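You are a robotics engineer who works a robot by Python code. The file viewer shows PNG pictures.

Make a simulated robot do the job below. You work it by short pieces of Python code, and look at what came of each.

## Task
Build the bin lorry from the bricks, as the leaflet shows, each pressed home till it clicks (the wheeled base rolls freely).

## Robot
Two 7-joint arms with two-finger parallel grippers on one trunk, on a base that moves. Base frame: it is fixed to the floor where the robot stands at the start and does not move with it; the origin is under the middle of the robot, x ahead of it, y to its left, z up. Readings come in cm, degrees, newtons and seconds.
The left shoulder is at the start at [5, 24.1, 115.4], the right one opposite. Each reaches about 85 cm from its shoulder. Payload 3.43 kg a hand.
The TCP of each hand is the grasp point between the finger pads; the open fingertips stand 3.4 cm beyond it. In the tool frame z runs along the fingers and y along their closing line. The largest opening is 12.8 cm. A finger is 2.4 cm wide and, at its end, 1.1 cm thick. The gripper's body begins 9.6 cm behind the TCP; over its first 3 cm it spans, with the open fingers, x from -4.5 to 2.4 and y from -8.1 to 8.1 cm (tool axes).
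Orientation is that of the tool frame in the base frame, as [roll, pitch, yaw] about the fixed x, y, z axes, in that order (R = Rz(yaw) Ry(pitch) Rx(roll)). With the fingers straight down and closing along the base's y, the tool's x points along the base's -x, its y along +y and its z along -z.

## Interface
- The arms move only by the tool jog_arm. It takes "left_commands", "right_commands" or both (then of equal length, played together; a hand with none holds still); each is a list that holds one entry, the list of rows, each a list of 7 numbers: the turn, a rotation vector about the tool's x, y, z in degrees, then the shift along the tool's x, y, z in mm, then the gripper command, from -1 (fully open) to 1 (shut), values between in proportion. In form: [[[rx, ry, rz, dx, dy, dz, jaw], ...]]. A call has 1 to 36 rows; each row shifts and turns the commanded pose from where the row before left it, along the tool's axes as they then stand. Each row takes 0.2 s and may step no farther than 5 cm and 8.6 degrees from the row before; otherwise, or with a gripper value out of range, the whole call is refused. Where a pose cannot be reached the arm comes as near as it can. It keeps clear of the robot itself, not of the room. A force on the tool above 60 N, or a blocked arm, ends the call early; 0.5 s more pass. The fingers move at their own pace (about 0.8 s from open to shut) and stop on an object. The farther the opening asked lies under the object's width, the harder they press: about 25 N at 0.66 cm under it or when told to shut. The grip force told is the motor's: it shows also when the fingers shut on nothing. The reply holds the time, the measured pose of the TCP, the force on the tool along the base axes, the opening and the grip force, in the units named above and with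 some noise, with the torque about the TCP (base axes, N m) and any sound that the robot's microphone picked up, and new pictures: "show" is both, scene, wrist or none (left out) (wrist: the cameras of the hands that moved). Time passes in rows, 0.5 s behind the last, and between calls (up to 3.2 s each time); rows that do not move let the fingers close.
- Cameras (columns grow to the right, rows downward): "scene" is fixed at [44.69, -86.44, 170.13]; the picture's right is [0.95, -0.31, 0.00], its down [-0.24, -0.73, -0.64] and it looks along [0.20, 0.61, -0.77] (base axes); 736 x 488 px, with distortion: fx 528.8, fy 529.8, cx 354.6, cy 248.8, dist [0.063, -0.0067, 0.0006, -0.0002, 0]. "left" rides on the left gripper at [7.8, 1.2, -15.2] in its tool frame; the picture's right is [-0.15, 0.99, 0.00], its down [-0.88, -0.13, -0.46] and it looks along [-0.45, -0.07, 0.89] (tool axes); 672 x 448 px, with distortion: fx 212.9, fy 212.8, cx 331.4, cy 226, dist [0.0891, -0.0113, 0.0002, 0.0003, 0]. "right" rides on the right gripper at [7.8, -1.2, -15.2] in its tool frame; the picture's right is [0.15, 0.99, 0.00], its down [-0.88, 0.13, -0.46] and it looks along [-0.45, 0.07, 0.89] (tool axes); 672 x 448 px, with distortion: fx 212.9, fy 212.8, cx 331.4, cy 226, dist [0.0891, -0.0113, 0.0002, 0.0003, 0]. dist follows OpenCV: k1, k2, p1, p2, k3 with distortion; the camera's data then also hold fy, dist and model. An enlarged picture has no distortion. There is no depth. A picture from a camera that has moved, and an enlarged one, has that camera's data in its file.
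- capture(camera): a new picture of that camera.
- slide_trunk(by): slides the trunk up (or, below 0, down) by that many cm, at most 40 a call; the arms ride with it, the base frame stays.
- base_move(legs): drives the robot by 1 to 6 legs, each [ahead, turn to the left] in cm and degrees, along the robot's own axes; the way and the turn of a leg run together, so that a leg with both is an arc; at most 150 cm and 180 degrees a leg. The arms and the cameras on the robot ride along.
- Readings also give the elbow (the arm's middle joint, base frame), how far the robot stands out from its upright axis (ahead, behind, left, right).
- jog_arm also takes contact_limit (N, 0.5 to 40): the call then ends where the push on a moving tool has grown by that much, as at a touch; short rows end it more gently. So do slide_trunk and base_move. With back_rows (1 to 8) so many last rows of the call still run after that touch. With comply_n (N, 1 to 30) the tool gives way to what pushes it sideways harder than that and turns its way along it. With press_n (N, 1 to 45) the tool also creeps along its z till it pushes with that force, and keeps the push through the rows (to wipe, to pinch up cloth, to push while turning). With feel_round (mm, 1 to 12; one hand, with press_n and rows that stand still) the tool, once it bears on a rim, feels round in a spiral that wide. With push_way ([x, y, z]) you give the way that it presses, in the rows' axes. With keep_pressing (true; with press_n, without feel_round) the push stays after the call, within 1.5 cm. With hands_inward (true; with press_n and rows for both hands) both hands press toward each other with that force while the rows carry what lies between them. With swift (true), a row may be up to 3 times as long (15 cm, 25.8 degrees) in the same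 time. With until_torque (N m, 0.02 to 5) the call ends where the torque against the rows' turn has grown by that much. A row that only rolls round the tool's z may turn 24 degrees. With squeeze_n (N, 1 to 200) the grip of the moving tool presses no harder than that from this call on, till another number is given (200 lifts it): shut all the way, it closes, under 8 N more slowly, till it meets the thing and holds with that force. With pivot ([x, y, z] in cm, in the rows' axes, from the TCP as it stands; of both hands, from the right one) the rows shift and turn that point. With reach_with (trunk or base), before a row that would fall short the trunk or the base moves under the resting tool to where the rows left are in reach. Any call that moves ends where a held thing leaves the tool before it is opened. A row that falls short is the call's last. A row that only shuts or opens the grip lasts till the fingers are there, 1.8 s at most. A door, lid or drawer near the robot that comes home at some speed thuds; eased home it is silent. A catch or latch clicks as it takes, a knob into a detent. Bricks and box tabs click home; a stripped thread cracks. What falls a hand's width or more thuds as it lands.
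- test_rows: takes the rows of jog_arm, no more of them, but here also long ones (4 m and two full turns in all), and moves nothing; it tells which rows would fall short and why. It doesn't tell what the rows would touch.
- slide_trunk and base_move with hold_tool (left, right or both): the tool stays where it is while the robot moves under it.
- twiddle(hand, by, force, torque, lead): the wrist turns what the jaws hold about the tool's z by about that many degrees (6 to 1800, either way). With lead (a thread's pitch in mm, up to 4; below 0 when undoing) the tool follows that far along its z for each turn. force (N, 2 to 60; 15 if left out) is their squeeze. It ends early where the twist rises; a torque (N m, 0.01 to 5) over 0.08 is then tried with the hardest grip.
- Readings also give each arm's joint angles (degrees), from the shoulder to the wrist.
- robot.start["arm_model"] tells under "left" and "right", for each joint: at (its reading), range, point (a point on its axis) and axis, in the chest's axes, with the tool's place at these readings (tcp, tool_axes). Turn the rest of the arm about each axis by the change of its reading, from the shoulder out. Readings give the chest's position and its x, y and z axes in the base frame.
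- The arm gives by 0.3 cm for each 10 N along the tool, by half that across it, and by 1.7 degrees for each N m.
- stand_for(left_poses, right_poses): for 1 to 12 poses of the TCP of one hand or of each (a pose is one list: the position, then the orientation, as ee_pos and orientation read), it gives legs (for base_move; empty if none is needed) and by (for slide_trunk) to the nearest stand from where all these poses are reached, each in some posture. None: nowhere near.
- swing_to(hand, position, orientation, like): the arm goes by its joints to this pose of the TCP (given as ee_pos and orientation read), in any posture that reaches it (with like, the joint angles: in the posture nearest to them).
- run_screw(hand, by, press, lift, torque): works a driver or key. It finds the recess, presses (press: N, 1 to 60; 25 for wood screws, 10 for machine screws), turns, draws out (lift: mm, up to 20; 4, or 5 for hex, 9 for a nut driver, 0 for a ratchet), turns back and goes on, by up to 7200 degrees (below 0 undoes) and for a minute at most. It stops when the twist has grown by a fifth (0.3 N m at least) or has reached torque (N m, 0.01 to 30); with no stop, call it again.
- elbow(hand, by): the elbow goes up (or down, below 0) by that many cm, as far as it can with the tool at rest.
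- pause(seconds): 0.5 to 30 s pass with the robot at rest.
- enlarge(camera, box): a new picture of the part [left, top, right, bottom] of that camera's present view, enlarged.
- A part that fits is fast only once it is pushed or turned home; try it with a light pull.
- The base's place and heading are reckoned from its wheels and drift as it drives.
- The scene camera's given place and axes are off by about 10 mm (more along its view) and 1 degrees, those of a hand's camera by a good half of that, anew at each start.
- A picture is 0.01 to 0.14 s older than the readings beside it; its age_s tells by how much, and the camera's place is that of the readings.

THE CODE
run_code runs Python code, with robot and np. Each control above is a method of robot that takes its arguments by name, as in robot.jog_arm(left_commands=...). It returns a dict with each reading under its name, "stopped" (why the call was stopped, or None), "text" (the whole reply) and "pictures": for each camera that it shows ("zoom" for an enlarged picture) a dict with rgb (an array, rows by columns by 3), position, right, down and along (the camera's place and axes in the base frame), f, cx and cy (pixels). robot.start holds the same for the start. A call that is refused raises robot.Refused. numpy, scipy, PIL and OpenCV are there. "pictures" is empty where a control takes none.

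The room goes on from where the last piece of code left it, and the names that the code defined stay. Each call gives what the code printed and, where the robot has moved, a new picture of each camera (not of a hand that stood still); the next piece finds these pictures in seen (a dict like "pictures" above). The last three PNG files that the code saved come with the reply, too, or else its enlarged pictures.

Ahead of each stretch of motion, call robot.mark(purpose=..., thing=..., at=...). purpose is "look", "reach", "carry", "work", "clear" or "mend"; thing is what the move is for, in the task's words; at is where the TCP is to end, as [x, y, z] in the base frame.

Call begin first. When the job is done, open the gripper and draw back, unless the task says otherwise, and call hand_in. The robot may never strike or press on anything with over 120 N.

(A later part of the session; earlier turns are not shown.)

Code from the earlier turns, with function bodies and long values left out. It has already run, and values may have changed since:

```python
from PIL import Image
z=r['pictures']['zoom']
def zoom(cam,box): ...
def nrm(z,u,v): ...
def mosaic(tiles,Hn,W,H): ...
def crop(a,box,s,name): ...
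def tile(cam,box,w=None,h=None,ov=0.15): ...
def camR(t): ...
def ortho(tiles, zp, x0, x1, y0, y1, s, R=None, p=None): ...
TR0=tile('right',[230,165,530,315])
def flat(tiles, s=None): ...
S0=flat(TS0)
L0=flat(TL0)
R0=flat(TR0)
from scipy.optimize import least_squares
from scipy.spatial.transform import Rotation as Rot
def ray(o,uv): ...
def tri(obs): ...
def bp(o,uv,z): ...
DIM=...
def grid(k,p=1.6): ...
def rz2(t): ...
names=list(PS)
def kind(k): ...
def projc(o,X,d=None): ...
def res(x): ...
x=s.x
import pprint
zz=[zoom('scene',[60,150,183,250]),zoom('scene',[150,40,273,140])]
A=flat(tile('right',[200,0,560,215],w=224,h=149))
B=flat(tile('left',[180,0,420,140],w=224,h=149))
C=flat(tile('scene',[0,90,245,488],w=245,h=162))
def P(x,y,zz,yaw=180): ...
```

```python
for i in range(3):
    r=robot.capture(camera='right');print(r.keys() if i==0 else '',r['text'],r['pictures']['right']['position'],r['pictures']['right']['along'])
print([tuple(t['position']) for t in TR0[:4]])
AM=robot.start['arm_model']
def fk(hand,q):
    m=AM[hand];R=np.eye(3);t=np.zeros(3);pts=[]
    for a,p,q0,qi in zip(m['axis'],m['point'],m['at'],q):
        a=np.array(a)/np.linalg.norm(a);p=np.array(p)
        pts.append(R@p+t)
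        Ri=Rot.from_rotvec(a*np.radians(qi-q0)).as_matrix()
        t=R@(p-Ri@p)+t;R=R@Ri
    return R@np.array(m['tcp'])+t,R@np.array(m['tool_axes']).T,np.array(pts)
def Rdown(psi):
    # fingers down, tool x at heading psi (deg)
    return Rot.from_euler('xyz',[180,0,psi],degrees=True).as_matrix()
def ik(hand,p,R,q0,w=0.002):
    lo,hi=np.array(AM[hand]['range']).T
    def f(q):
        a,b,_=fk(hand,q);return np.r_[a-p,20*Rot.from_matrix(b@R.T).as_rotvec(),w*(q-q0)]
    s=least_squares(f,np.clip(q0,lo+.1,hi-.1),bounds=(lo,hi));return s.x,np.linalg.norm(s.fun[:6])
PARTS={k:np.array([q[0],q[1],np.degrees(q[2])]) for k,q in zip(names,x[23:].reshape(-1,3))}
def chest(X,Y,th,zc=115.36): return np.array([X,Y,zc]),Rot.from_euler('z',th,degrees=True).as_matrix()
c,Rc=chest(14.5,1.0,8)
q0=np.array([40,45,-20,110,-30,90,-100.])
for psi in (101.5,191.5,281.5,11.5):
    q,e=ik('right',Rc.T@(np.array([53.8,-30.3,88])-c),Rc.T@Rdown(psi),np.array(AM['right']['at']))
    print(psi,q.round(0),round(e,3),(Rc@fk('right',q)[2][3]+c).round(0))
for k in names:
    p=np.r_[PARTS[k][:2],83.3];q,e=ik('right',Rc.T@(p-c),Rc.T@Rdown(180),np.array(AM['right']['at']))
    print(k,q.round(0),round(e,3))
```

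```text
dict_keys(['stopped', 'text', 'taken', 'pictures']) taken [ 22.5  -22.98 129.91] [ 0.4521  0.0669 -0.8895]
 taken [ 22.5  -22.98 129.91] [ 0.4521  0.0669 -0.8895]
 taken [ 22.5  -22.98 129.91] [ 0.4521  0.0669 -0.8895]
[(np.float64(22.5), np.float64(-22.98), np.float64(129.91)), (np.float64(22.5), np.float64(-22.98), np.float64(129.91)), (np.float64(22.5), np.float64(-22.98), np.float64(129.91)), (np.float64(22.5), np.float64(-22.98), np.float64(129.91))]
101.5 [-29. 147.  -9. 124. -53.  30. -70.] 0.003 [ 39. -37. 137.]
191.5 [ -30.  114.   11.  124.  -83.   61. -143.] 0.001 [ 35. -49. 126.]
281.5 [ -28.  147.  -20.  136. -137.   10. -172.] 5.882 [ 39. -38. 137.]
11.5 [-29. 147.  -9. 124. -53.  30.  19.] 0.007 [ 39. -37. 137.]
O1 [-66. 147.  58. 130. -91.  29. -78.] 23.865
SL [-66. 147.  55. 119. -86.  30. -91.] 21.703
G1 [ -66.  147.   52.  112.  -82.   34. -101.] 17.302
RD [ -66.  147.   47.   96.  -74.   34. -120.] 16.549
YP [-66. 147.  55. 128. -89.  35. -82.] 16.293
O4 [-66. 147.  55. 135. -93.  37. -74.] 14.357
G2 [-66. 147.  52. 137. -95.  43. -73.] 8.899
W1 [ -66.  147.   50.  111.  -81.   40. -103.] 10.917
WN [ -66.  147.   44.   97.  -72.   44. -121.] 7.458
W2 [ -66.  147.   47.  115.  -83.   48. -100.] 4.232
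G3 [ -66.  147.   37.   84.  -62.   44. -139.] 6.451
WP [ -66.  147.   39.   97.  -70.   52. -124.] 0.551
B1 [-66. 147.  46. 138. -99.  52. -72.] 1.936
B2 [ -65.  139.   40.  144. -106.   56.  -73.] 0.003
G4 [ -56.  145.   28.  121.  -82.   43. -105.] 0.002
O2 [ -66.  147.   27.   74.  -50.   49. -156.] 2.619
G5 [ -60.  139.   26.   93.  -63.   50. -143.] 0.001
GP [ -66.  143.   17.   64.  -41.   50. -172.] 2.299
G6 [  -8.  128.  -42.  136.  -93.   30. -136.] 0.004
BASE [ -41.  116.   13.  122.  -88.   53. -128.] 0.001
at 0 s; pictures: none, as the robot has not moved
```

```python
for (X,Y,th) in [(14.5,1.0,8),(14.5,1.5,12)]:
    c,Rc=chest(X,Y,th)
    print('stand',X,Y,th)
    for q0 in ([40,55,-30,115,-60,95,-20.],):
        q0=np.array(q0)
        for psi in (101.5,191.5,-78.5,11.5):
            q,e=ik('right',Rc.T@(np.array([53.8,-30.3,88])-c),Rc.T@Rdown(psi),q0+np.r_[np.zeros(6),11.5-psi])
            print(psi,q.round(0),round(e,3),(Rc@fk('right',q)[2][3]+c).round(0))
    for k in names:
        p=np.r_[PARTS[k][:2],83.3];q,e=ik('right',Rc.T@(p-c),Rc.T@Rdown(11.5),q0)
        print(k,q.round(0),round(e,3),(Rc@fk('right',q)[2][3]+c).round(0))
```

```text
stand 14.5 1.0 8
101.5 [  32.   78.  -34.  124. -100.   94.  -53.] 0.001 [ 32. -51. 110.]
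191.5 [  32.   78.  -34.  124. -100.   94. -143.] 0.001 [ 32. -51. 110.]
-78.5 [  32.   78.  -34.  124. -100.   94.  127.] 0.001 [ 32. -51. 110.]
11.5 [  32.   78.  -34.  124. -100.   94.   37.] 0.001 [ 32. -51. 110.]
O1 [  59.  -23.  -75.   69. -127.  102.   81.] 0.002 [ 45.  -5. 102.]
SL [  69.  -18.  -73.   51. -120.   95.   62.] 0.003 [ 48.  -7. 105.]
G1 [  69.   -7.  -70.   56. -120.   95.   54.] 0.002 [ 51. -13. 105.]
RD [  81.  -14.  -76.    8. -108.   81.   18.] 1.276 [ 50.  -9. 111.]
YP [  54.   -5.  -69.   90. -128.  110.   78.] 0.002 [ 47. -14.  98.]
O4 [  49.   -1.  -73.  107. -128.  115.   89.] 0.002 [ 46. -16.  95.]
G2 [  48.   13.  -72.  122. -124.  115.   91.] 0.003 [ 46. -24.  95.]
W1 [  61.   10.  -64.   81. -123.  103.   57.] 0.002 [ 50. -22. 101.]
WN [  64.   20.  -62.   71. -119.   99.   39.] 0.002 [ 51. -27. 103.]
W2 [  50.   26.  -57.  105. -122.  110.   60.] 0.002 [ 47. -31.  98.]
G3 [  70.   23.  -63.   54. -116.   93.   22.] 0.002 [ 52. -29. 106.]
WP [  53.   38.  -52.   95. -118.  103.   41.] 0.001 [ 46. -37. 101.]
B1 [  39.   34.  -60.  136. -123.  115.   80.] 0.003 [ 42. -35.  95.]
B2 [  25.   45.  -46.  144. -124.  115.   70.] 0.002 [ 37. -41.  95.]
G4 [  38.   47.  -46.  121. -118.  107.   53.] 0.002 [ 41. -42.  99.]
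O2 [  65.   37.  -57.   61. -115.   94.   14.] 0.002 [ 49. -36. 105.]
G5 [  49.   51.  -47.   93. -114.   99.   26.] 0.001 [ 42. -43. 103.]
GP [  66.   45.  -57.   50. -113.   91.   -4.] 0.003 [ 47. -40. 107.]
G6 [  36.  112.  -68.  136. -100.   56.   28.] 0.003 [ 22. -52. 124.]
BASE [  26.   76.  -37.  122. -106.   88.   36.] 0.002 [ 32. -51. 108.]
stand 14.5 1.5 12
101.5 [ 31.  91. -40. 126. -94.  82. -54.] 0.002 [ 32. -51. 116.]
191.5 [  31.   91.  -40.  127.  -94.   82. -143.] 0.002 [ 32. -51. 116.]
-78.5 [ 31.  91. -40. 127. -94.  82. 127.] 0.002 [ 32. -51. 116.]
11.5 [ 31.  91. -40. 127. -94.  82.  37.] 0.002 [ 32. -51. 116.]
O1 [  58.  -18.  -73.   75. -128.  105.   83.] 0.002 [ 46.  -5. 100.]
SL [  67.  -11.  -71.   60. -122.   98.   66.] 0.002 [ 50.  -8. 104.]
G1 [  66.    0.  -67.   64. -121.   98.   57.] 0.002 [ 52. -13. 104.]
RD [  80.   -9.  -74.   11. -108.   84.   20.] 0.046 [ 52.  -8. 111.]
YP [  52.   -1.  -67.   95. -129.  112.   81.] 0.002 [ 48. -14.  97.]
O4 [  49.    3.  -72.  111. -127.  115.   93.] 0.003 [ 48. -16.  95.]
G2 [  47.   18.  -71.  126. -123.  115.   94.] 0.003 [ 48. -24.  95.]
W1 [  58.   16.  -61.   87. -123.  105.   59.] 0.002 [ 51. -22. 100.]
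WN [  61.   27.  -58.   78. -119.  100.   42.] 0.001 [ 52. -28. 102.]
W2 [  47.   31.  -53.  110. -122.  110.   61.] 0.002 [ 48. -31.  98.]
G3 [  66.   31.  -59.   61. -117.   95.   24.] 0.002 [ 52. -30. 105.]
WP [  48.   44.  -49.  100. -117.  103.   42.] 0.001 [ 47. -37. 101.]
B1 [  35.   38.  -56.  140. -123.  115.   81.] 0.003 [ 43. -35.  95.]
B2 [  20.   48.  -39.  144. -122.  115.   70.] 1.15 [ 38. -41.  96.]
G4 [  34.   54.  -42.  125. -116.  105.   55.] 0.002 [ 41. -42. 100.]
O2 [  61.   44.  -53.   67. -115.   95.   15.] 0.001 [ 49. -37. 105.]
G5 [  43.   58.  -43.   97. -112.   97.   28.] 0.001 [ 42. -43. 104.]
GP [  61.   52.  -52.   56. -112.   92.   -2.] 0.002 [ 47. -40. 107.]
G6 [ 39. 119. -77. 137. -99.  51.  25.] 0.003 [ 22. -50. 126.]
BASE [  26.   88.  -43.  124. -101.   77.   37.] 0.002 [ 33. -51. 114.]
at 0 s; pictures: none, as the robot has not moved
```

```python
robot.mark(purpose='reach',thing='bricks',at=[46.5,-16.4,114.7])
r=robot.base_move(legs=[[13.5,8]])
print(r['text'])
ST=r
```

```text
clock: 1.6
left_ee_pos: [55.77, 13.79, 110.66]
left_orientation: [-180.0, 0.0, -171.8]
left_force: [0.3, -0.2, 0.0]
left_wrist_torque: [-0.01, 0.01, 0.02]
left_gripper_width: 12.8
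left_grasp_force: 0.1
left_joint angles: [113.1, 21.5, -85.9, 89.0, -68.3, 102.4, -109.2]
left_elbow: [40.61, 38.85, 127.32]
right_ee_pos: [46.5, -16.4, 114.71]
right_orientation: [180.0, -0.1, -172.0]
right_force: [0.0, -0.3, -1.0]
right_wrist_torque: [0.01, 0.01, 0.0]
right_gripper_width: 12.79
right_grasp_force: 0.1
right_joint angles: [-8.6, 137.2, 42.5, 119.6, -36.7, 86.5, -129.7]
right_elbow: [29.59, -41.32, 138.66]
trunk travel left (down, up): [-32.5, 7.6]
robot x, y, heading: [13.73, 1.13, 7.9]
stands out: [48.1, 28.0, 39.7, 51.3]
chest position: [13.54, 1.02, 115.36]
chest axes: [[0.9902, 0.1396, -0.0005], [-0.1396, 0.9902, -0.0001], [0.0005, 0.0002, 1.0]]
at 2 s; pictures: scene, right, left
```

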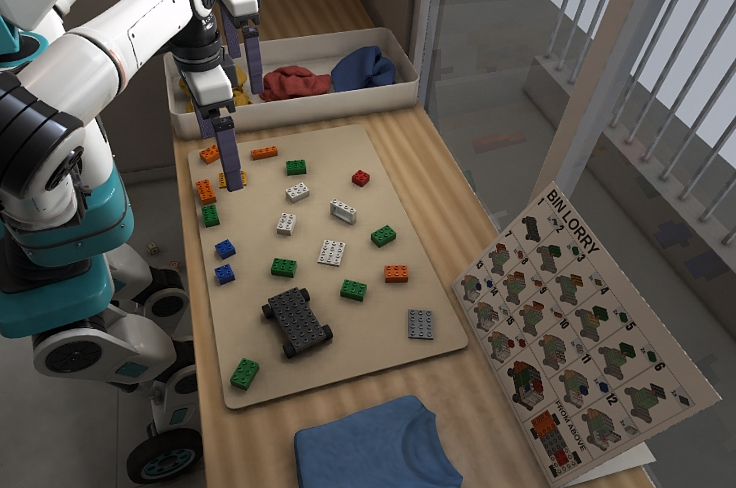

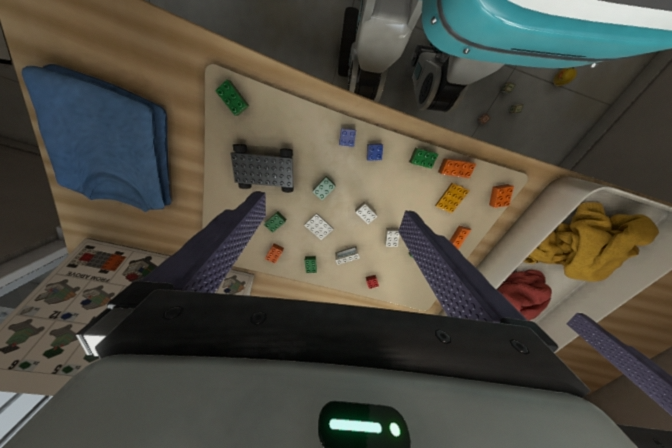

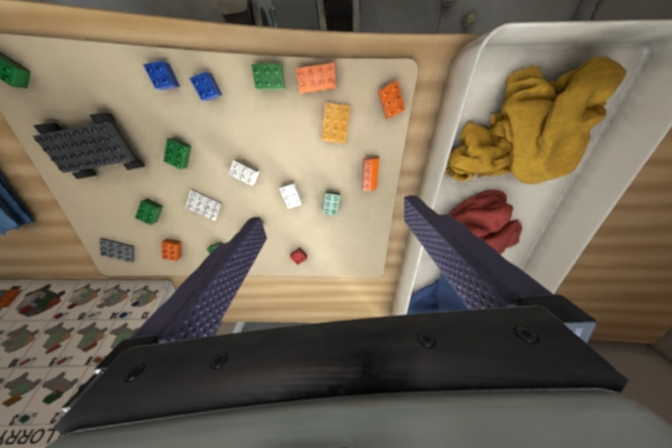

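```python
R1=flat(tile('right',[200,65,525,300]),1290);L1=flat(tile('left',[20,45,420,275]),1290)
def pose(r,h='right'): return np.array(r[h+'_ee_pos'],float),Rot.from_euler('xyz',r[h+'_orientation'],degrees=True).as_matrix()
R1['tcp']=pose(ST);L1['tcp']=pose(ST,'left');R0['tcp']=pose(robot.start);L0['tcp']=pose(robot.start,'left')
for o in (R0,R1,L0,L1):
    p,R=o['tcp'];print((R.T@(o['position']-p)).round(2),(camR(o)@R).round(4).tolist())
def cr(o,c,w,h,s):
    x0,y0=int(c[0]-w/2),int(c[1]-h/2)
    return np.array(Image.fromarray(o['rgb']).crop((x0,y0,x0+w,y0+h)).resize((w*s,h*s),Image.BICUBIC))
Image.fromarray(np.vstack([np.hstack([cr(S0,(697,655),170,150,4),cr(S0,(1105,1050),170,150,4)]),np.hstack([cr(L0,(1720,380),170,150,4),cr(S0,(790,1330),170,150,4)])])).save('a.png')
```

```text
[  7.59  -1.17 -15.16] [[0.1469, 0.9891, -0.0005], [-0.8799, 0.1305, -0.4569], [-0.452, 0.0677, 0.8895]]
[  7.77  -1.12 -15.22] [[0.1443, 0.9895, -0.0012], [-0.88, 0.1278, -0.4574], [-0.4525, 0.0671, 0.8892]]
[  7.59   1.18 -15.31] [[-0.1448, 0.9894, 0.0004], [-0.8821, -0.1289, -0.4532], [-0.4483, -0.0659, 0.8914]]
[  7.79   1.27 -15.28] [[-0.1476, 0.9891, -0.0002], [-0.88, -0.1313, -0.4567], [-0.4517, -0.0671, 0.8897]]
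at 2 s; pictures: a.png
```

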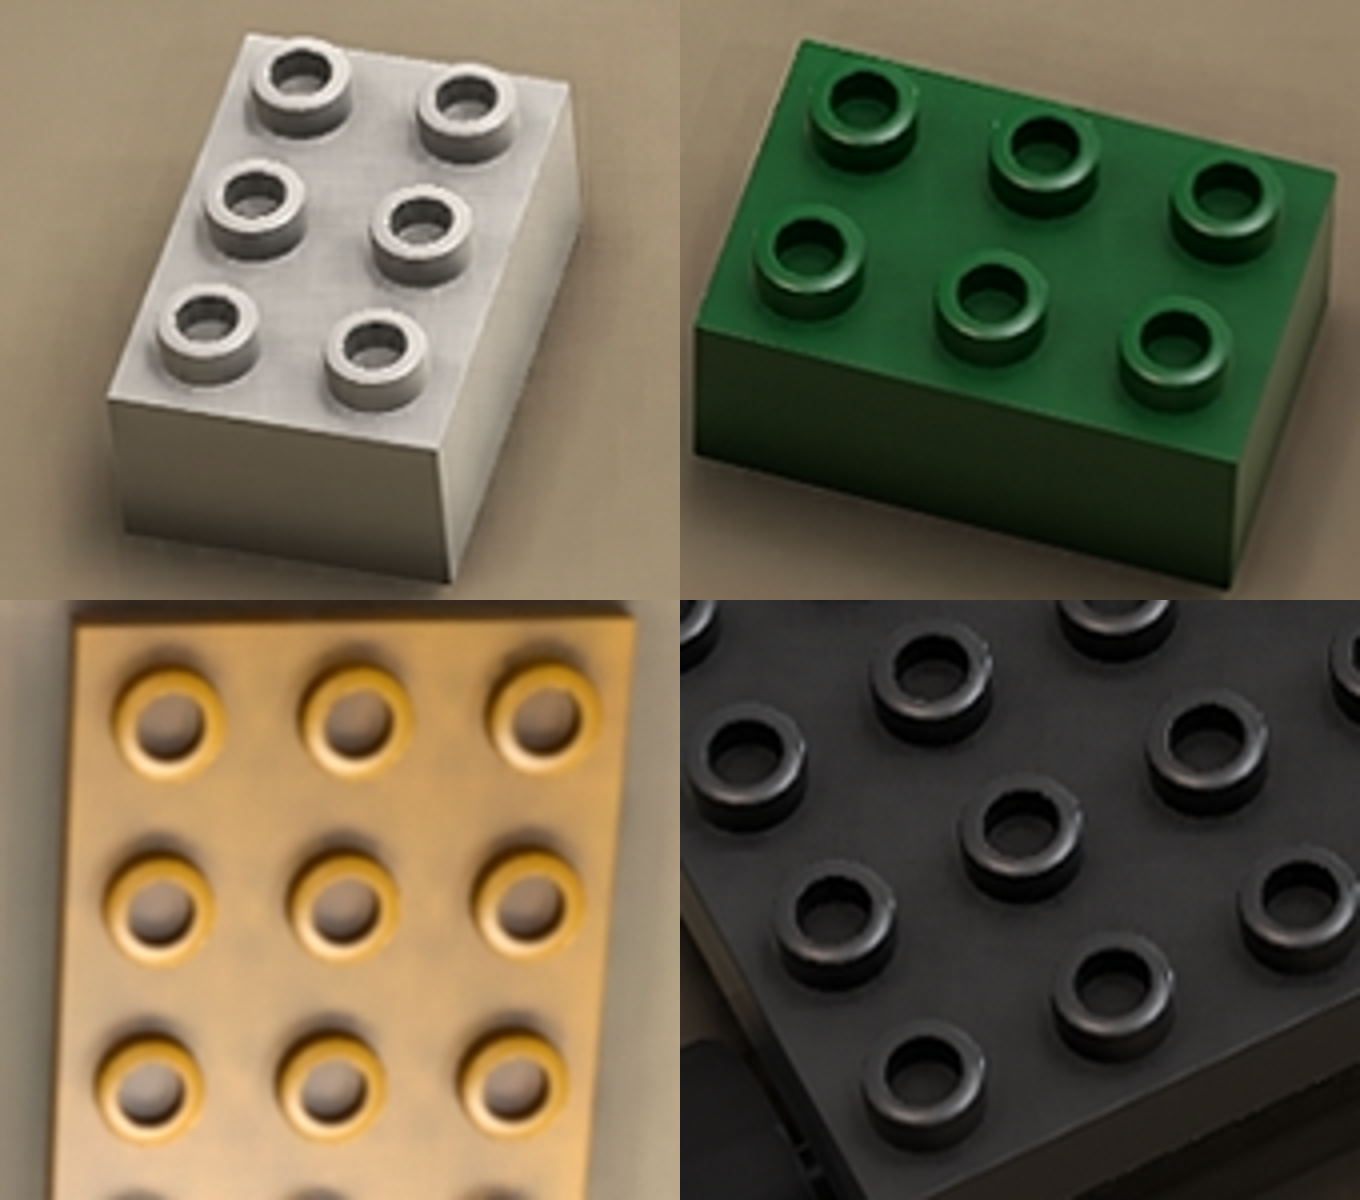

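```python
lib=r'''
import numpy as np, cv2
from scipy.spatial.transform import Rotation as Rot
from scipy.optimize import least_squares
from scipy.ndimage import map_coordinates, gaussian_filter
from PIL import Image
PITCH=1.6
GEO=dict(gap=0.01,ri=0.30,ro=0.47,hs=0.45)
HT={'YP':0.64,'WP':0.64,'GP':0.64,'WN':3.84,'BASE':3.2}
def ht(k): return HT.get(k,1.92)
def dims(k): return (4,2) if k=='SL' else DIM[k]
def studs(k):
    if k=='SL': return np.array([[(i-1.5)*1.6,-0.8] for i in range(4)])
    return grid(k)
def T_(x,y,z,yaw):
    T=np.eye(4);T[:3,:3]=Rot.from_euler('z',yaw,degrees=True).as_matrix();T[:3,3]=[x,y,z];return T
def TT(p,R):
    T=np.eye(4);T[:3,:3]=R;T[:3,3]=p;return T
def dT(d): return TT(d[3:6],Rot.from_rotvec(np.radians(d[:3])).as_matrix())
def yaw_of(T): return np.degrees(np.arctan2(T[1,0],T[0,0]))
def ap(T,X): return X@T[:3,:3].T+T[:3,3]
inv=np.linalg.inv
def wrap(a,m=360): return (a+m/2)%m-m/2
def camT(o):
    R=np.array([o['right'],o['down'],o['along']],float).T
    U,_,V=np.linalg.svd(R);return TT(np.array(o['position'],float),U@V)
def prj(o,Y): return Y[...,:2]/Y[...,2:]*o['f']+np.array([o['cx'],o['cy']])
def solid(k):
    a,b=dims(k);g=GEO['gap'];A=a*.8-g;B=b*.8-g;h=ht(k)
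    if k=='BASE': return [(np.array([-A,-B,h-1.1]),np.array([A,B,h]))]
    if k=='SL': return [(np.array([-A,-B,0]),np.array([A,0,h])),(np.array([-A,0,0]),np.array([A,B,0.7]))]
    return [(np.array([-A,-B,0]),np.array([A,B,h]))]
def hitbox(X,c,lo,hi):
    d=c-X;d=np.where(np.abs(d)<1e-9,1e-9,d);t1=(lo-X)/d;t2=(hi-X)/d
    tn=np.minimum(t1,t2).max(1);tf=np.maximum(t1,t2).min(1)
    return (tf>tn)&(tf>0)&(tn<1)
def hitstuds(X,c,S,z0,z1,r):
    d=c-X;dz=np.where(np.abs(d[:,2])<1e-9,1e-9,d[:,2])
    ta=np.maximum((z0-X[:,2])/dz,0);tb=(z1-X[:,2])/dz
    P0=X[:,:2]+d[:,:2]*ta[:,None];P1=X[:,:2]+d[:,:2]*tb[:,None];e=P1-P0
    w=S[None]-P0[:,None];t=np.clip((w*e[:,None]).sum(2)/np.maximum((e*e).sum(1),1e-9)[:,None],0,1)
    dist=np.linalg.norm(w-t[...,None]*e[:,None],axis=2)
    return (dist.min(1)<r)&(tb>ta+1e-6)
def samples(k,c):
    # c: camera in the part's frame. returns points, tangents, type
    a,b=dims(k);g=GEO['gap'];A=a*.8-g;B=b*.8-g;h=ht(k);X=[];Tn=[];ty=[]
    def line(p,q):
        p=np.array(p,float);q=np.array(q,float);L=np.linalg.norm(q-p);n=max(2,int(L/0.16))
        for t in np.linspace(0.12/L,1-0.12/L,n): X.append(p+(q-p)*t);Tn.append((q-p)/L);ty.append(0)
    B2=0 if k=='SL' else B
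    cs=[(-A,-B),(A,-B),(A,B2),(-A,B2)]
    face=[c[1]<-B-.12*abs(c[2]-h),c[0]>A+.12*abs(c[2]-h),c[1]>B2+.12*abs(c[2]-h),c[0]<-A-.12*abs(c[2]-h)]
    thin=[c[1]<-B,c[0]>A,c[1]>B2,c[0]<-A]
    for i in range(4):
        p,q=cs[i],cs[(i+1)%4]
        if face[i] or not thin[i]: line((*p,h),(*q,h))
        if k=='BASE': continue
        if face[i] and not(k=='SL' and i==2): line((*p,0),(*q,0))
        if (face[i] or face[i-1]) and h>1 and not(k=='SL' and i>=2): line((*p,0),(*p,h))
    if k=='SL' and c[1]>B+.12*abs(c[2]-h): line((-A,B,0),(A,B,0))
    for s in studs(k):
        v=c[:2]-s;a0=np.arctan2(v[1],v[0]);el=np.linalg.norm(v)/abs(c[2]-h)
        for t in np.arange(12)*np.pi/6+a0:
            X.append([s[0]+GEO['ri']*np.cos(t),s[1]+GEO['ri']*np.sin(t),h+GEO['hs']]);Tn.append([-np.sin(t),np.cos(t),0]);ty.append(1)
        if el>0.25:
            for t in np.radians([-70,-42,-14,14,42,70])+a0:
                X.append([s[0]+GEO['ro']*np.cos(t),s[1]+GEO['ro']*np.sin(t),h]);Tn.append([-np.sin(t),np.cos(t),0]);ty.append(2)
    X=np.array(X);Tn=np.array(Tn,float);ty=np.array(ty)
    hid=hitstuds(X,c,studs(k),h,h+GEO['hs'],GEO['ro']+.05)&(ty==0)
    hid|=hitstuds(X,c,studs(k),h,h+GEO['hs'],GEO['ro']-.03)&(ty==2)
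    return X[~hid],Tn[~hid],ty[~hid]
def fingers(w):
    o=[]
    for s in (1,-1):
        for (z0,z1,t) in ((0,3.5,1.5),(-9.6,0,2.6)):
            y=sorted([s*(w/2-.08),s*(w/2+t)]);o.append((np.array([-1.35,y[0],z0]),np.array([1.35,y[1],z1])))
    o.append((np.array([-4.5,-8.1,-14]),np.array([2.6,8.1,-9.4])))
    return o
def visible(k,T,C,others,hands):
    c=ap(inv(T),C[:3,3]);X,Tn,ty=samples(k,c);Xw=ap(T,X);ok=np.ones(len(X),bool)
    for k2,T2 in others.items():
        if k2==k or np.linalg.norm(T2[:2,3]-T[:2,3])>18: continue
        Ti=inv(T2);Y=ap(Ti,Xw);c2=ap(Ti,C[:3,3])
        for lo,hi in solid(k2): ok&=~hitbox(Y,c2,lo-.06,hi+.06)
        ok&=~hitstuds(Y,c2,studs(k2),ht(k2),ht(k2)+GEO['hs']+.03,GEO['ro']+.05)
    for Th,w in hands:
        Ti=inv(Th);Y=ap(Ti,Xw);c2=ap(Ti,C[:3,3])
        for lo,hi in fingers(w): ok&=~hitbox(Y,c2,lo,hi)
    return X[ok],Tn[ok],ty[ok]
def prep(o):
    if 'gx' not in o:
        im=np.sqrt(o['rgb'].astype(np.float32)+6)*8
        o['gx']=np.stack([gaussian_filter(im[...,i],1.0,order=(0,1)) for i in range(3)],-1)
        o['gy']=np.stack([gaussian_filter(im[...,i],1.0,order=(1,0)) for i in range(3)],-1)
def gradn(o,uv,n):
    m1=uv[...,0].astype(np.float32);m2=uv[...,1].astype(np.float32)
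    gx=cv2.remap(o['gx'],m1,m2,cv2.INTER_CUBIC);gy=cv2.remap(o['gy'],m1,m2,cv2.INTER_CUBIC)
    return np.linalg.norm(gx*n[:,None,0:1]+gy*n[:,None,1:2],axis=-1)
def imgpts(o,M,X,Tn):
    Y=ap(M,X);uv=prj(o,Y);t=prj(o,ap(M,X+Tn*.01))-uv;t/=np.linalg.norm(t,axis=1)[:,None]+1e-12
    h,w=o['rgb'].shape[:2];ok=(Y[:,2]>1)&(uv[:,0]>8)&(uv[:,0]<w-8)&(uv[:,1]>8)&(uv[:,1]<h-8)
    return uv,np.c_[-t[:,1],t[:,0]],ok
def coarse(o,k,T,C,others,hands,rng=0.6,yaws=(0,)):
    prep(o);X,Tn,ty=visible(k,T,C,others,hands)
    if len(X)<25: return None
    best=None
    for dy in yaws:
        T1=T@T_(0,0,0,dy);M=inv(C)@T1;uv,n,ok=imgpts(o,M,X,Tn)
        if ok.sum()<25: return None
        uv,n=uv[ok],n[ok];sc=o['f']/M[2,3];R=max(2,int(rng*sc));st=1.5
        g=np.arange(-R,R+.1,st);D=np.stack(np.meshgrid(g,g),-1).reshape(-1,2)
        G=gradn(o,uv[:,None]+D[None],n);S=(G/(G+4)).mean(0);i=S.argmax()
        if best is None or S[i]>best[0]: best=(S[i],T1,D[i])
    S,T1,D=best;c=ap(T1,np.array([0,0,ht(k)]));uv=prj(o,ap(inv(C),c))+D
    d=C[:3,:3]@np.array([(uv[0]-o['cx'])/o['f'],(uv[1]-o['cy'])/o['f'],1]);q=C[:3,3]+d*(c[2]-C[2,3])/d[2]
    T2=T1.copy();T2[:3,3]+=q-c;return T2
def edges(o,k,T,C,others,hands,R=3.0):
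    prep(o);X,Tn,ty=visible(k,T,C,others,hands)
    if len(X)<10: return None
    uv,n,ok=imgpts(o,inv(C)@T,X,Tn);X,ty,uv,n=X[ok],ty[ok],uv[ok],n[ok]
    if len(X)<10: return None
    s=np.arange(-R,R+.01,.25);G=gradn(o,uv[:,None]+s[None,:,None]*n[:,None],n)
    pk=(G[:,1:-1]>G[:,:-2])&(G[:,1:-1]>=G[:,2:]);Gw=np.where(pk,G[:,1:-1]*np.exp(-.5*(s[1:-1]/R)**2),0);i=Gw.argmax(1)+1;j=np.arange(len(X))
    g=G[j,i];ok=(Gw.max(1)>0.9)
    den=G[j,i-1]-2*g+G[j,i+1];d=s[i]+.25*.5*(G[j,i-1]-G[j,i+1])/np.where(np.abs(den)<1e-6,-1e-6,den)
    w=np.sqrt(g/(g+3))*np.array([1,.8,.6])[ty]
    if ok.sum()<10: return None
    return dict(X=X[ok],n=n[ok],q=(uv+n*d[:,None])[ok],w=w[ok],ty=ty[ok],frac=ok.mean())
def eres(o,M,e): return ((prj(o,ap(M,e['X']))-e['q'])*e['n']).sum(1)*e['w']
def rob(r,c=0.7): return np.sign(r)*c*np.sqrt(np.log1p((r/c)**2))
def fitpart(o,k,T,C,others,hands,sig=(1e-3,1e-3,10,5,5,1e-3),rng=0.6,yaws=(0,),Rs=(5,3,2,2)):
    T0=T
    if rng:
        T=coarse(o,k,T,C,others,hands,rng,yaws)
        if T is None: return None,None
    Tb=T;d=np.zeros(6);Ci=inv(C);sig=np.array(sig,float)
    for R in Rs:
        e=edges(o,k,Tb@dT(d),C,others,hands,R)
        if e is None: return None,None
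        s=least_squares(lambda z:np.r_[rob(eres(o,Ci@Tb@dT(z*sig),e))/1.2,z],d/sig,method='lm');d=s.x*sig
    T=Tb@dT(d);r=eres(o,Ci@T,e)/e['w'];e['med']=np.median(np.abs(r));e['inl']=np.mean(np.abs(r)<1)*e['frac']
    e['sd']=np.sqrt(np.diag(inv(s.jac.T@s.jac)))*sig
    return T,e
def overlay(o,items,C,others,hands,name=None,box=None,s=1,gain=1.3):
    im=np.clip(o['rgb']*gain,0,255).astype(np.uint8);pts=[]
    for k,T in items.items():
        X,Tn,ty=visible(k,T,C,others,hands)
        if len(X): pts.append(prj(o,ap(inv(C)@T,X)))
    pts=np.vstack(pts) if pts else np.zeros((0,2))
    x0,y0,x1,y1=box if box is not None else (0,0,im.shape[1],im.shape[0])
    x0,y0=max(0,int(x0)),max(0,int(y0));im=cv2.resize(np.ascontiguousarray(im[y0:int(y1),x0:int(x1)]),None,fx=s,fy=s,interpolation=cv2.INTER_CUBIC)
    for u,v in pts:
        if abs(u)<1e4 and abs(v)<1e4: cv2.circle(im,(int(((u-x0+.5)*s-.5)*16),int(((v-y0+.5)*s-.5)*16)),14,(255,0,255),-1,cv2.LINE_AA,4)
    if name: Image.fromarray(im).save(name)
    return im
'''
open('lib.py','w').write(lib);exec(lib)
import time
ZM=79.3
# initial world from the hand-picked fit, scaled to 1.6 pitch
W={k:T_(*PARTS[k][:2],81.584-2.37,PARTS[k][2]) for k in names}
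W['SL']=W['SL']@T_(0,0.8,0,0)
D0=x[5:23].reshape(3,6)
HE={'scene':D0[0].copy(),'left':D0[1].copy(),'right':D0[2].copy()}
for o,c in ((S0,'scene'),(L0,'left'),(L1,'left'),(R0,'right'),(R1,'right')):
    o['cam']=c;o['hands']=[(TT(*o['tcp']),12.8)] if c!='scene' else []
def CT(o): return camT(o)@dT(HE[o['cam']])
t=time.time()
OBS=[]
for vi,o in enumerate((S0,L0,R0,L1,R1)):
    out=[]
    for k in names:
        T,e=fitpart(o,k,W[k],CT(o),W,o['hands'],rng=0.7 if vi>2 else 0.4)
        if T is None: continue
        out.append('%s(%.2f,%.2f,%.1f|%.2f)'%(k,*(T[:2,3]-W[k][:2,3]),wrap(yaw_of(T)-yaw_of(W[k])),e['inl']))
        OBS.append((o,k,T,e))
    print(vi,' '.join(out))
print(time.time()-t)
overlay(R1,{k:T for o,k,T,e in OBS if o is R1},CT(R1),W,R1['hands'],'a.png',gain=1.1).shape
```

```text
0 O1(-0.01,0.09,0.0|0.99) SL(0.03,0.15,-0.2|0.94) G1(0.02,0.09,-0.5|0.96) RD(0.04,0.10,-0.4|1.00) YP(0.01,0.08,0.2|0.98) O4(-0.03,0.09,0.1|0.92) G2(-0.01,0.09,-0.5|0.98) W1(0.02,0.09,0.1|0.95) WN(0.05,0.08,0.2|1.00) W2(0.01,0.09,0.0|0.98) G3(0.05,0.06,0.1|0.97) WP(0.02,0.06,0.1|0.98) B1(-0.01,0.09,-0.3|0.94) B2(-0.02,0.09,-0.2|0.90) G4(0.01,0.09,-0.0|0.97) O2(0.04,0.07,-0.1|0.94) G5(0.03,0.07,-0.1|0.97) GP(0.04,0.06,-0.2|1.00) G6(-0.02,0.07,-0.1|0.94) BASE(0.02,0.06,0.0|0.90)
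1 O1(0.05,0.06,0.1|0.98) SL(0.14,0.11,-0.2|0.98) G1(0.14,0.02,-0.5|0.96) RD(0.20,-0.00,-0.5|0.97) YP(0.06,0.01,0.2|0.86) O4(0.05,0.01,0.1|1.00) G2(0.03,-0.03,-0.5|1.00) W1(0.12,-0.02,0.2|0.87) WN(0.15,-0.05,0.4|0.93) W2(0.10,-0.04,0.2|0.89) G3(0.16,-0.08,-0.3|0.90) WP(0.09,-0.07,0.1|0.91) B1(0.03,-0.07,0.1|0.91) B2(0.02,-0.09,-0.3|0.91) G4(0.10,-0.08,-0.2|0.96) O2(0.12,-0.09,-0.3|0.84) G6(0.03,-0.17,-0.1|0.82) BASE(0.08,-0.11,0.0|0.82)
2 O1(0.07,0.14,0.0|0.98) YP(0.08,0.09,0.3|0.62) O4(0.08,0.13,0.1|0.96) G2(0.10,0.11,-0.5|1.00) W1(0.11,0.06,-0.1|0.90) W2(0.12,0.07,-0.1|0.87) WP(0.12,0.02,0.2|1.00) B1(0.10,0.08,-0.1|0.95) B2(0.10,0.02,-0.4|0.93) G4(0.14,0.03,0.2|0.98) G6(0.11,-0.10,-0.1|0.97) BASE(0.16,-0.03,0.0|0.89)
3 O1(-0.11,0.13,0.1|0.96) SL(-0.03,0.16,-0.2|0.95) G1(-0.03,0.06,-0.6|0.85) RD(0.02,0.03,-0.4|0.93) YP(-0.09,0.09,0.2|1.00) O4(-0.12,0.09,0.0|1.00) G2(-0.12,0.08,-0.6|0.94) W1(-0.05,0.04,0.1|0.91) W2(-0.08,0.03,0.1|0.79) WP(-0.08,-0.01,0.0|0.93) B1(-0.13,0.04,-0.1|0.87) B2(-0.15,0.03,-0.3|0.84) G4(-0.10,0.02,-0.1|0.85) O2(-0.04,-0.04,-0.3|0.96) G5(-0.09,-0.04,-0.3|0.83) GP(-0.08,-0.04,-0.3|0.89) G6(-0.17,-0.04,-0.5|0.83) BASE(-0.13,-0.01,-0.0|0.77)
4 O1(-0.07,0.28,-0.1|0.99) SL(0.01,0.26,-0.6|0.97) RD(0.07,0.09,-0.6|1.00) YP(-0.07,0.21,0.0|0.94) O4(-0.11,0.23,-0.0|0.89) G2(-0.11,0.19,-0.7|0.95) W1(0.00,0.13,0.1|0.97) WN(0.04,0.07,0.1|1.00) W2(-0.01,0.11,-0.1|0.97) G3(0.03,0.01,-0.1|0.98) WP(-0.02,0.02,0.1|0.98) B1(-0.10,0.12,-0.2|0.97) B2(-0.11,0.09,-0.4|0.97) G4(-0.05,0.04,0.0|0.78) O2(0.02,-0.04,-0.3|0.99) G5(-0.00,-0.03,-0.2|0.99) G6(-0.14,-0.11,-0.2|0.89) BASE(-0.04,-0.04,0.0|0.76)
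16.57311248779297
at 2 s; pictures: a.png
```

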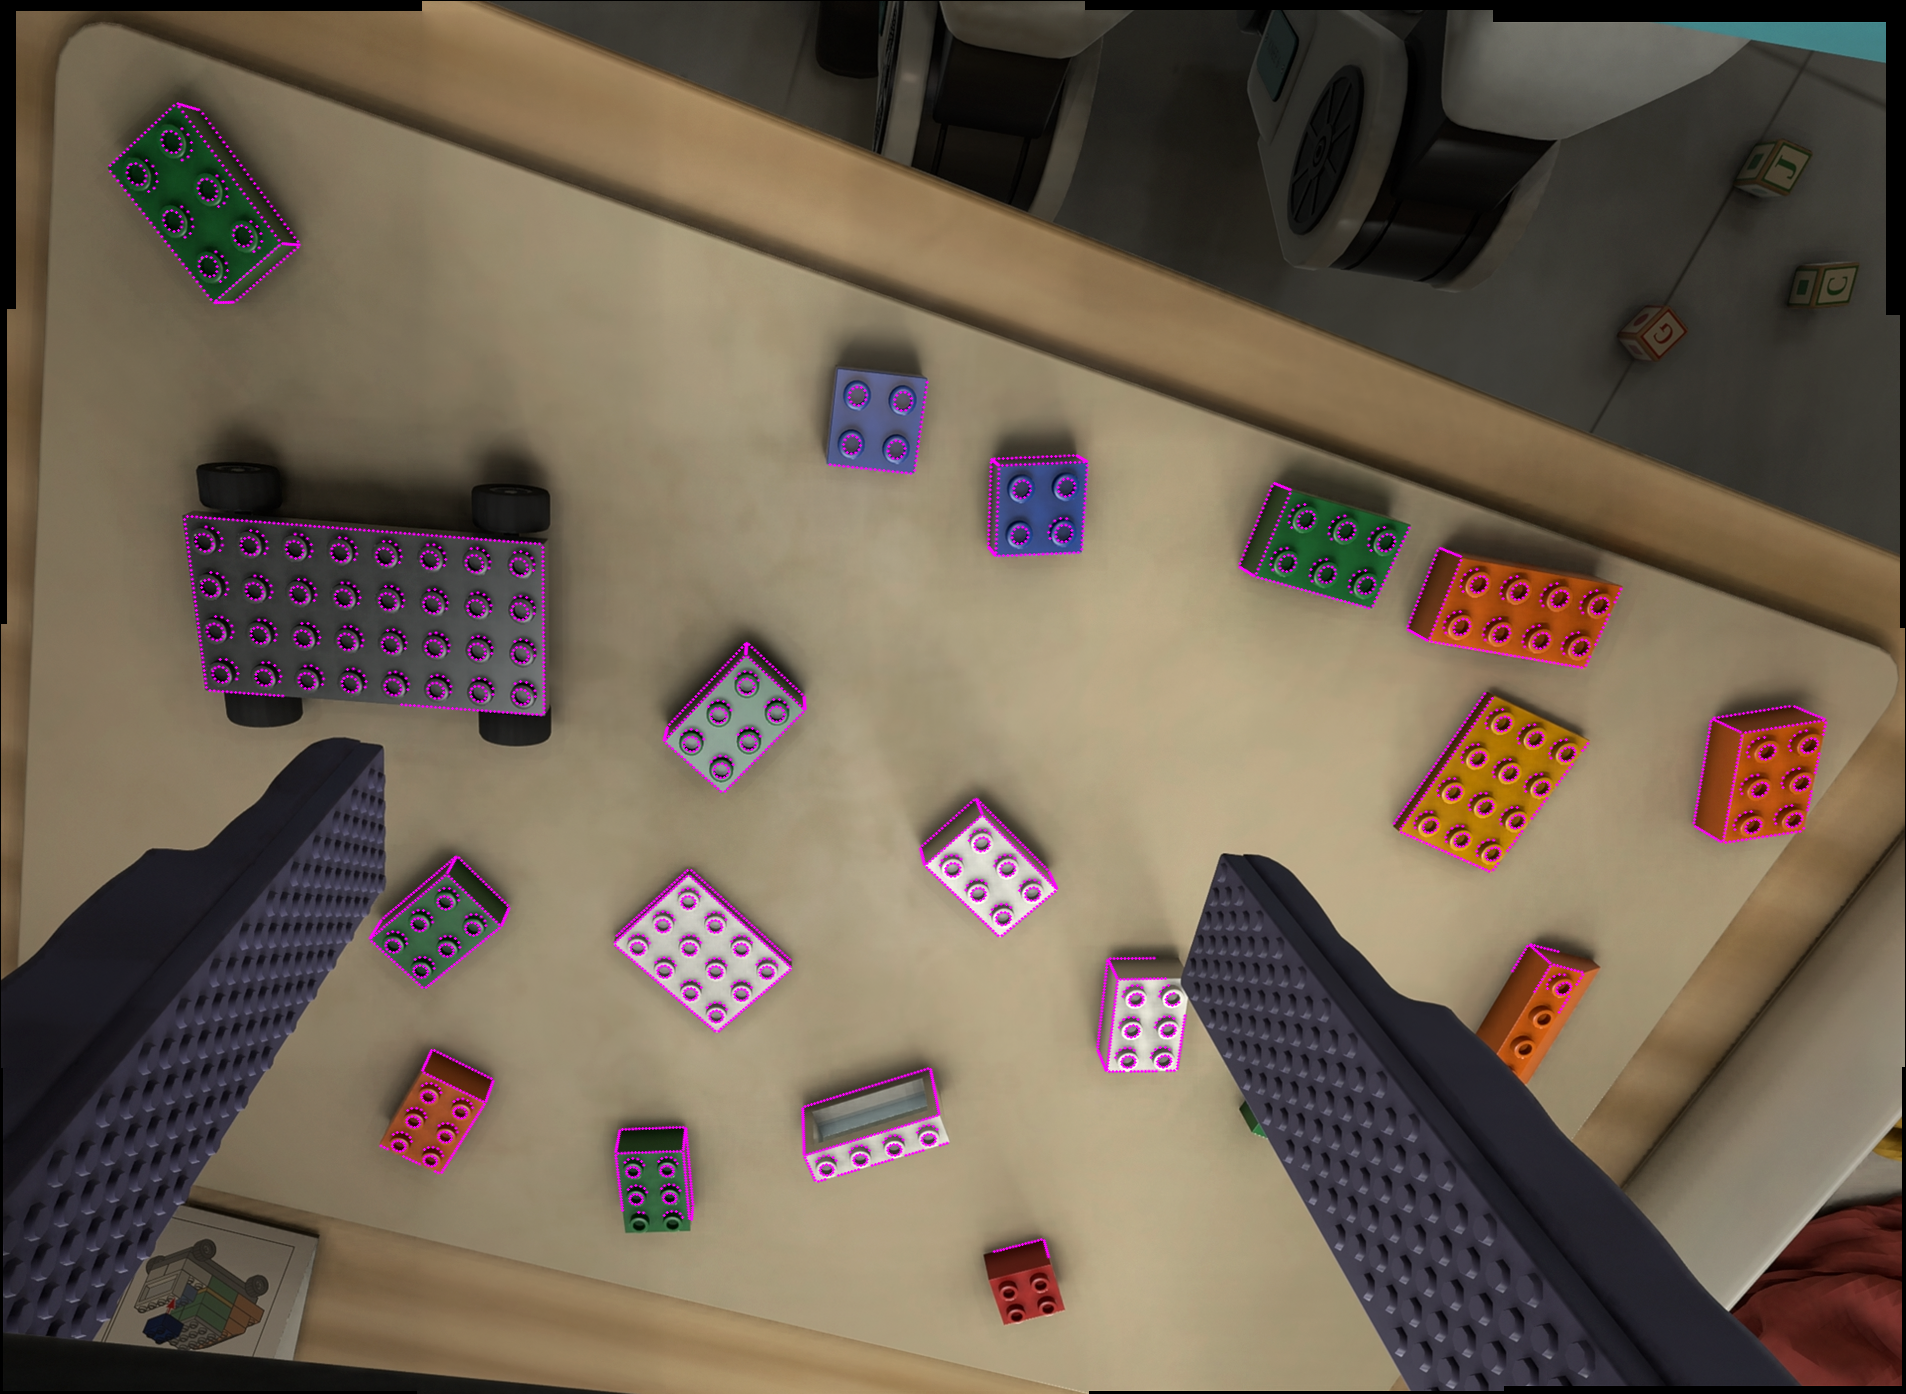

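```python
from scipy.sparse import lil_matrix
VIEWS=[S0,L0,R0,L1,R1]
for o in VIEWS: o['C']=CT(o)
def adj(k,e,g):
    # g: dgap, dri, dro, dhs, dh_brick, dh_plate, dh_win, dh_base
    X=e['X'].copy();ty=e['ty'];S=studs(k);a,b=dims(k)
    m=ty==0
    for ax,half in ((0,a*.8),(1,b*.8)):
        on=m&(np.abs(np.abs(X[:,ax])-(half-GEO['gap']))<1e-3);X[on,ax]-=np.sign(X[on,ax])*g[0]
    for t,dr in ((1,g[1]),(2,g[2])):
        m=ty==t
        if m.any():
            c=S[np.argmin(np.linalg.norm(X[m,None,:2]-S[None],axis=2),1)];v=X[m,:2]-c;X[m,:2]+=v/np.linalg.norm(v,axis=1)[:,None]*dr
    X[ty==1,2]+=g[3]
    X[:,2]+=g[4+kind(k)]*np.minimum(X[:,2]/ht(k),1)
    return dict(e,X=X)
def BA(OBS,geo=True):
    nv=len(VIEWS);nk=len(names);n=8+6*nv+3*nk
    vi={id(o):i for i,o in enumerate(VIEWS)}
    def unpack(z):
        Cs=[o['C']@dT(z[8+6*i:14+6*i]) for i,o in enumerate(VIEWS)]
        Ts={k:W[k]@T_(z[8+6*nv+3*i],z[9+6*nv+3*i],0,z[10+6*nv+3*i]) for i,k in enumerate(names)}
        return Cs,Ts
    def f(z):
        Cs,Ts=unpack(z);Ci=[inv(c) for c in Cs]
        r=[rob(eres(o,Ci[vi[id(o)]]@Ts[k],adj(k,e,z[:8]))) for o,k,T,e in OBS]
        return np.concatenate(r+[z[:8]*(1 if geo else 1e4),z[8:]*0.05])
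    m=sum(len(e['X']) for o,k,T,e in OBS);Sp=lil_matrix((m+n,n),dtype=int);a=0
    for o,k,T,e in OBS:
        b=a+len(e['X']);i=vi[id(o)];j=names.index(k);Sp[a:b,:8]=1;Sp[a:b,8+6*i:14+6*i]=1;Sp[a:b,8+6*nv+3*j:11+6*nv+3*j]=1;a=b
    for i in range(n): Sp[m+i,i]=1
    from scipy.optimize._numdiff import approx_derivative,group_columns
    Sp=Sp.tocsr();gr=group_columns(Sp);z=np.zeros(n)
    return f,unpack,Sp,gr,z
def runBA(OBS,geo=True,it=25):
    from scipy.optimize._numdiff import approx_derivative
    f,unpack,Sp,gr,z=BA(OBS,geo)
    for i in range(it):
        r=f(z);J=approx_derivative(f,z,method='2-point',abs_step=1e-5,sparsity=(Sp,gr));Hh=(J.T@J).toarray();dz=-np.linalg.solve(Hh,J.T@r)
        for al in (1,.5,.25,.1,.03):
            if (f(z+al*dz)**2).sum()<(r**2).sum(): z=z+al*dz;break
        else: break
    print('it',i,'rms',np.sqrt(np.mean(f(z)**2)).round(3),'geo',z[:8].round(3))
    return unpack(z),z
(Cs,Ts),zz=runBA(OBS)
for o,c in zip(VIEWS,Cs): o['C']=c
W.update(Ts)
def remeasure(R=2):
    out=[]
    for o,k,T,e in OBS:
        e2=edges(o,k,W[k],o['C'],W,o['hands'],R)
        if e2 is not None: out.append((o,k,W[k],e2))
    return out
OBS=remeasure()
(Cs,Ts),zz=runBA(OBS)
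for o,c in zip(VIEWS,Cs): o['C']=c
W.update(Ts)
def d6(T): return np.r_[np.degrees(Rot.from_matrix(T[:3,:3]).as_rotvec()),T[:3,3]]
for o in VIEWS: print(o['cam'],d6(inv(camT(o))@o['C']).round(2))
```

```text
it 24 rms 0.35 geo [ 0.021 -0.012 -0.011 -0.029 -0.036 -0.033 -0.025 -0.042]
it 24 rms 0.444 geo [ 0.011 -0.006 -0.006 -0.006 -0.02  -0.024 -0.015 -0.018]
scene [ -0.42  16.21  17.24 -28.57 -39.47  34.75]
left [  0.48 -10.7   20.84  57.31  15.71   8.86]
right [ -0.53 -10.97  21.2   58.9   20.95  10.78]
left [  0.6  -10.71  20.76  48.85  23.96  13.1 ]
right [ -0.57 -10.99  21.13  48.23  26.6   13.74]
at 2 s; pictures: none, as the robot has not moved
```

```python
from scipy.optimize._numdiff import approx_derivative,group_columns
def runBA(OBS,geo=True,it=8):
    nv=len(VIEWS);nk=len(names);n=8+6*nv+3*nk
    vi={id(o):i for i,o in enumerate(VIEWS)}
    def unpack(z):
        Cs=[o['C']@dT(z[8+6*i:14+6*i]) for i,o in enumerate(VIEWS)]
        Ts={k:W[k]@T_(z[8+6*nv+3*i],z[9+6*nv+3*i],0,z[10+6*nv+3*i]) for i,k in enumerate(names)}
        return Cs,Ts
    def f(z):
        Cs,Ts=unpack(z);Ci=[inv(c) for c in Cs]
        return np.concatenate([eres(o,Ci[vi[id(o)]]@Ts[k],adj(k,e,z[:8])) for o,k,T,e in OBS])
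    m=sum(len(e['X']) for o,k,T,e in OBS);Sp=lil_matrix((m,n),dtype=int);a=0
    for o,k,T,e in OBS:
        b=a+len(e['X']);i=vi[id(o)];j=names.index(k);Sp[a:b,:8]=1;Sp[a:b,8+6*i:14+6*i]=1;Sp[a:b,8+6*nv+3*j:11+6*nv+3*j]=1;a=b
    Sp=Sp.tocsr();gr=group_columns(Sp);z=np.zeros(n);pr=np.r_[np.full(8,1 if geo else 1e9),np.full(n-8,1.0)]
    for i in range(it):
        r=f(z);w=1/(1+(r/.6)**2);J=approx_derivative(f,z,method='3-point',abs_step=1e-4,sparsity=(Sp,gr)).tocsr()
        Jw=J.multiply(w[:,None]).tocsr();z=z-np.linalg.solve((J.T@Jw).toarray()+np.diag(pr),Jw.T@r+pr*z)
    print('med',np.median(np.abs(f(z))).round(3),'geo',z[:8].round(3))
    Cs,Ts=unpack(z)
    for o,c in zip(VIEWS,Cs): o['C']=c
    W.update(Ts);return z
def anchor(G):
    for o in VIEWS: o['C']=G@o['C']
    for k in W: W[k]=G@W[k]
s=least_squares(lambda g:np.concatenate([d6(inv(camT(o))@T_(*g)@o['C']) for o in (R1,L1)]),np.zeros(4));anchor(T_(*s.x))
for i in range(3):
    OBS=remeasure();zz=runBA(OBS)
    if i<2:
        for j,n_ in enumerate(('gap','ri','ro','hs')): GEO[n_]+=zz[j]
print(GEO)
for o in VIEWS: print(o['cam'],d6(inv(camT(o))@o['C']).round(2))
print(W['BASE'].round(3))
```

```text
med 0.166 geo [ 0.02  -0.012 -0.01  -0.018 -0.034 -0.036 -0.023 -0.031]
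med 0.157 geo [ 0.001 -0.    -0.001 -0.01  -0.038 -0.036 -0.025 -0.037]
med 0.158 geo [-0.    -0.    -0.    -0.001 -0.038 -0.036 -0.025 -0.04 ]
{'gap': np.float64(0.031373299336064246), 'ri': np.float64(0.2883938913004573), 'ro': np.float64(0.4589620266685668), 'hs': np.float64(0.4222467652005516)}
scene [-0.13  1.07 -0.82  0.63 -0.47  1.58]
left [ 0.46 -0.09 -0.2   0.25 -0.34  0.27]
right [-0.53 -0.1   0.28 -0.12  0.11 -0.35]
left [ 0.6  -0.08 -0.27  0.14 -0.16  0.3 ]
right [-0.53 -0.13  0.21 -0.15  0.16 -0.28]
[[ -0.202  -0.979   0.     54.003]
 [  0.979  -0.202   0.    -30.007]
 [  0.      0.      1.     79.579]
 [  0.      0.      0.      1.   ]]
at 2 s; pictures: none, as the robot has not moved
```

```python
HE['right']=np.mean([d6(inv(camT(o))@o['C']) for o in (R0,R1)],0)
HE['scene']=d6(inv(camT(S0))@S0['C'])
print(robot.start['pictures']['right']['position'],ST['pictures']['scene']['position'],R1['position'],seen['right']['position'])
E=np.mean([inv(TT(*o['tcp']))@camT(o) for o in (R0,R1)],0);print(E.round(4))
# nominal mount
E0=np.eye(4);E0[:3,:3]=Rot.from_matrix(E[:3,:3]).as_matrix();E0[:3,3]=[7.8,-1.2,-15.2]
tips=np.array([[1.2,-6.4,3.4],[-1.2,-6.4,3.4],[1.2,6.4,3.4],[-1.2,6.4,3.4]])
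print(prj(R1,ap(inv(E0@dT(HE['right'])),tips)).round(0),prj(R1,ap(inv(E0),tips)).round(0))
Image.fromarray(np.clip(np.hstack([cr(R1,(330,830),240,260,3),cr(R1,(1250,930),240,260,3)])*1.8,0,255).astype(np.uint8)).save('a.png')
```

```text
[ 22.5  -22.98 129.91] [ 44.69 -86.44 170.13] [ 38.99 -18.59 129.94] [ 38.99 -18.59 129.94]
[[ 1.45600e-01 -8.79900e-01 -4.52200e-01  7.67810e+00]
 [ 9.89300e-01  1.29100e-01  6.74000e-02 -1.14840e+00]
 [-9.00000e-04 -4.57200e-01  8.89400e-01 -1.51882e+01]
 [ 0.00000e+00  0.00000e+00  0.00000e+00  1.00000e+00]]
[[ 384.  706.]
 [ 384.  851.]
 [1205.  817.]
 [1163.  950.]] [[ 368.  721.]
 [ 367.  868.]
 [1201.  838.]
 [1158.  972.]]
at 2 s; pictures: a.png
```

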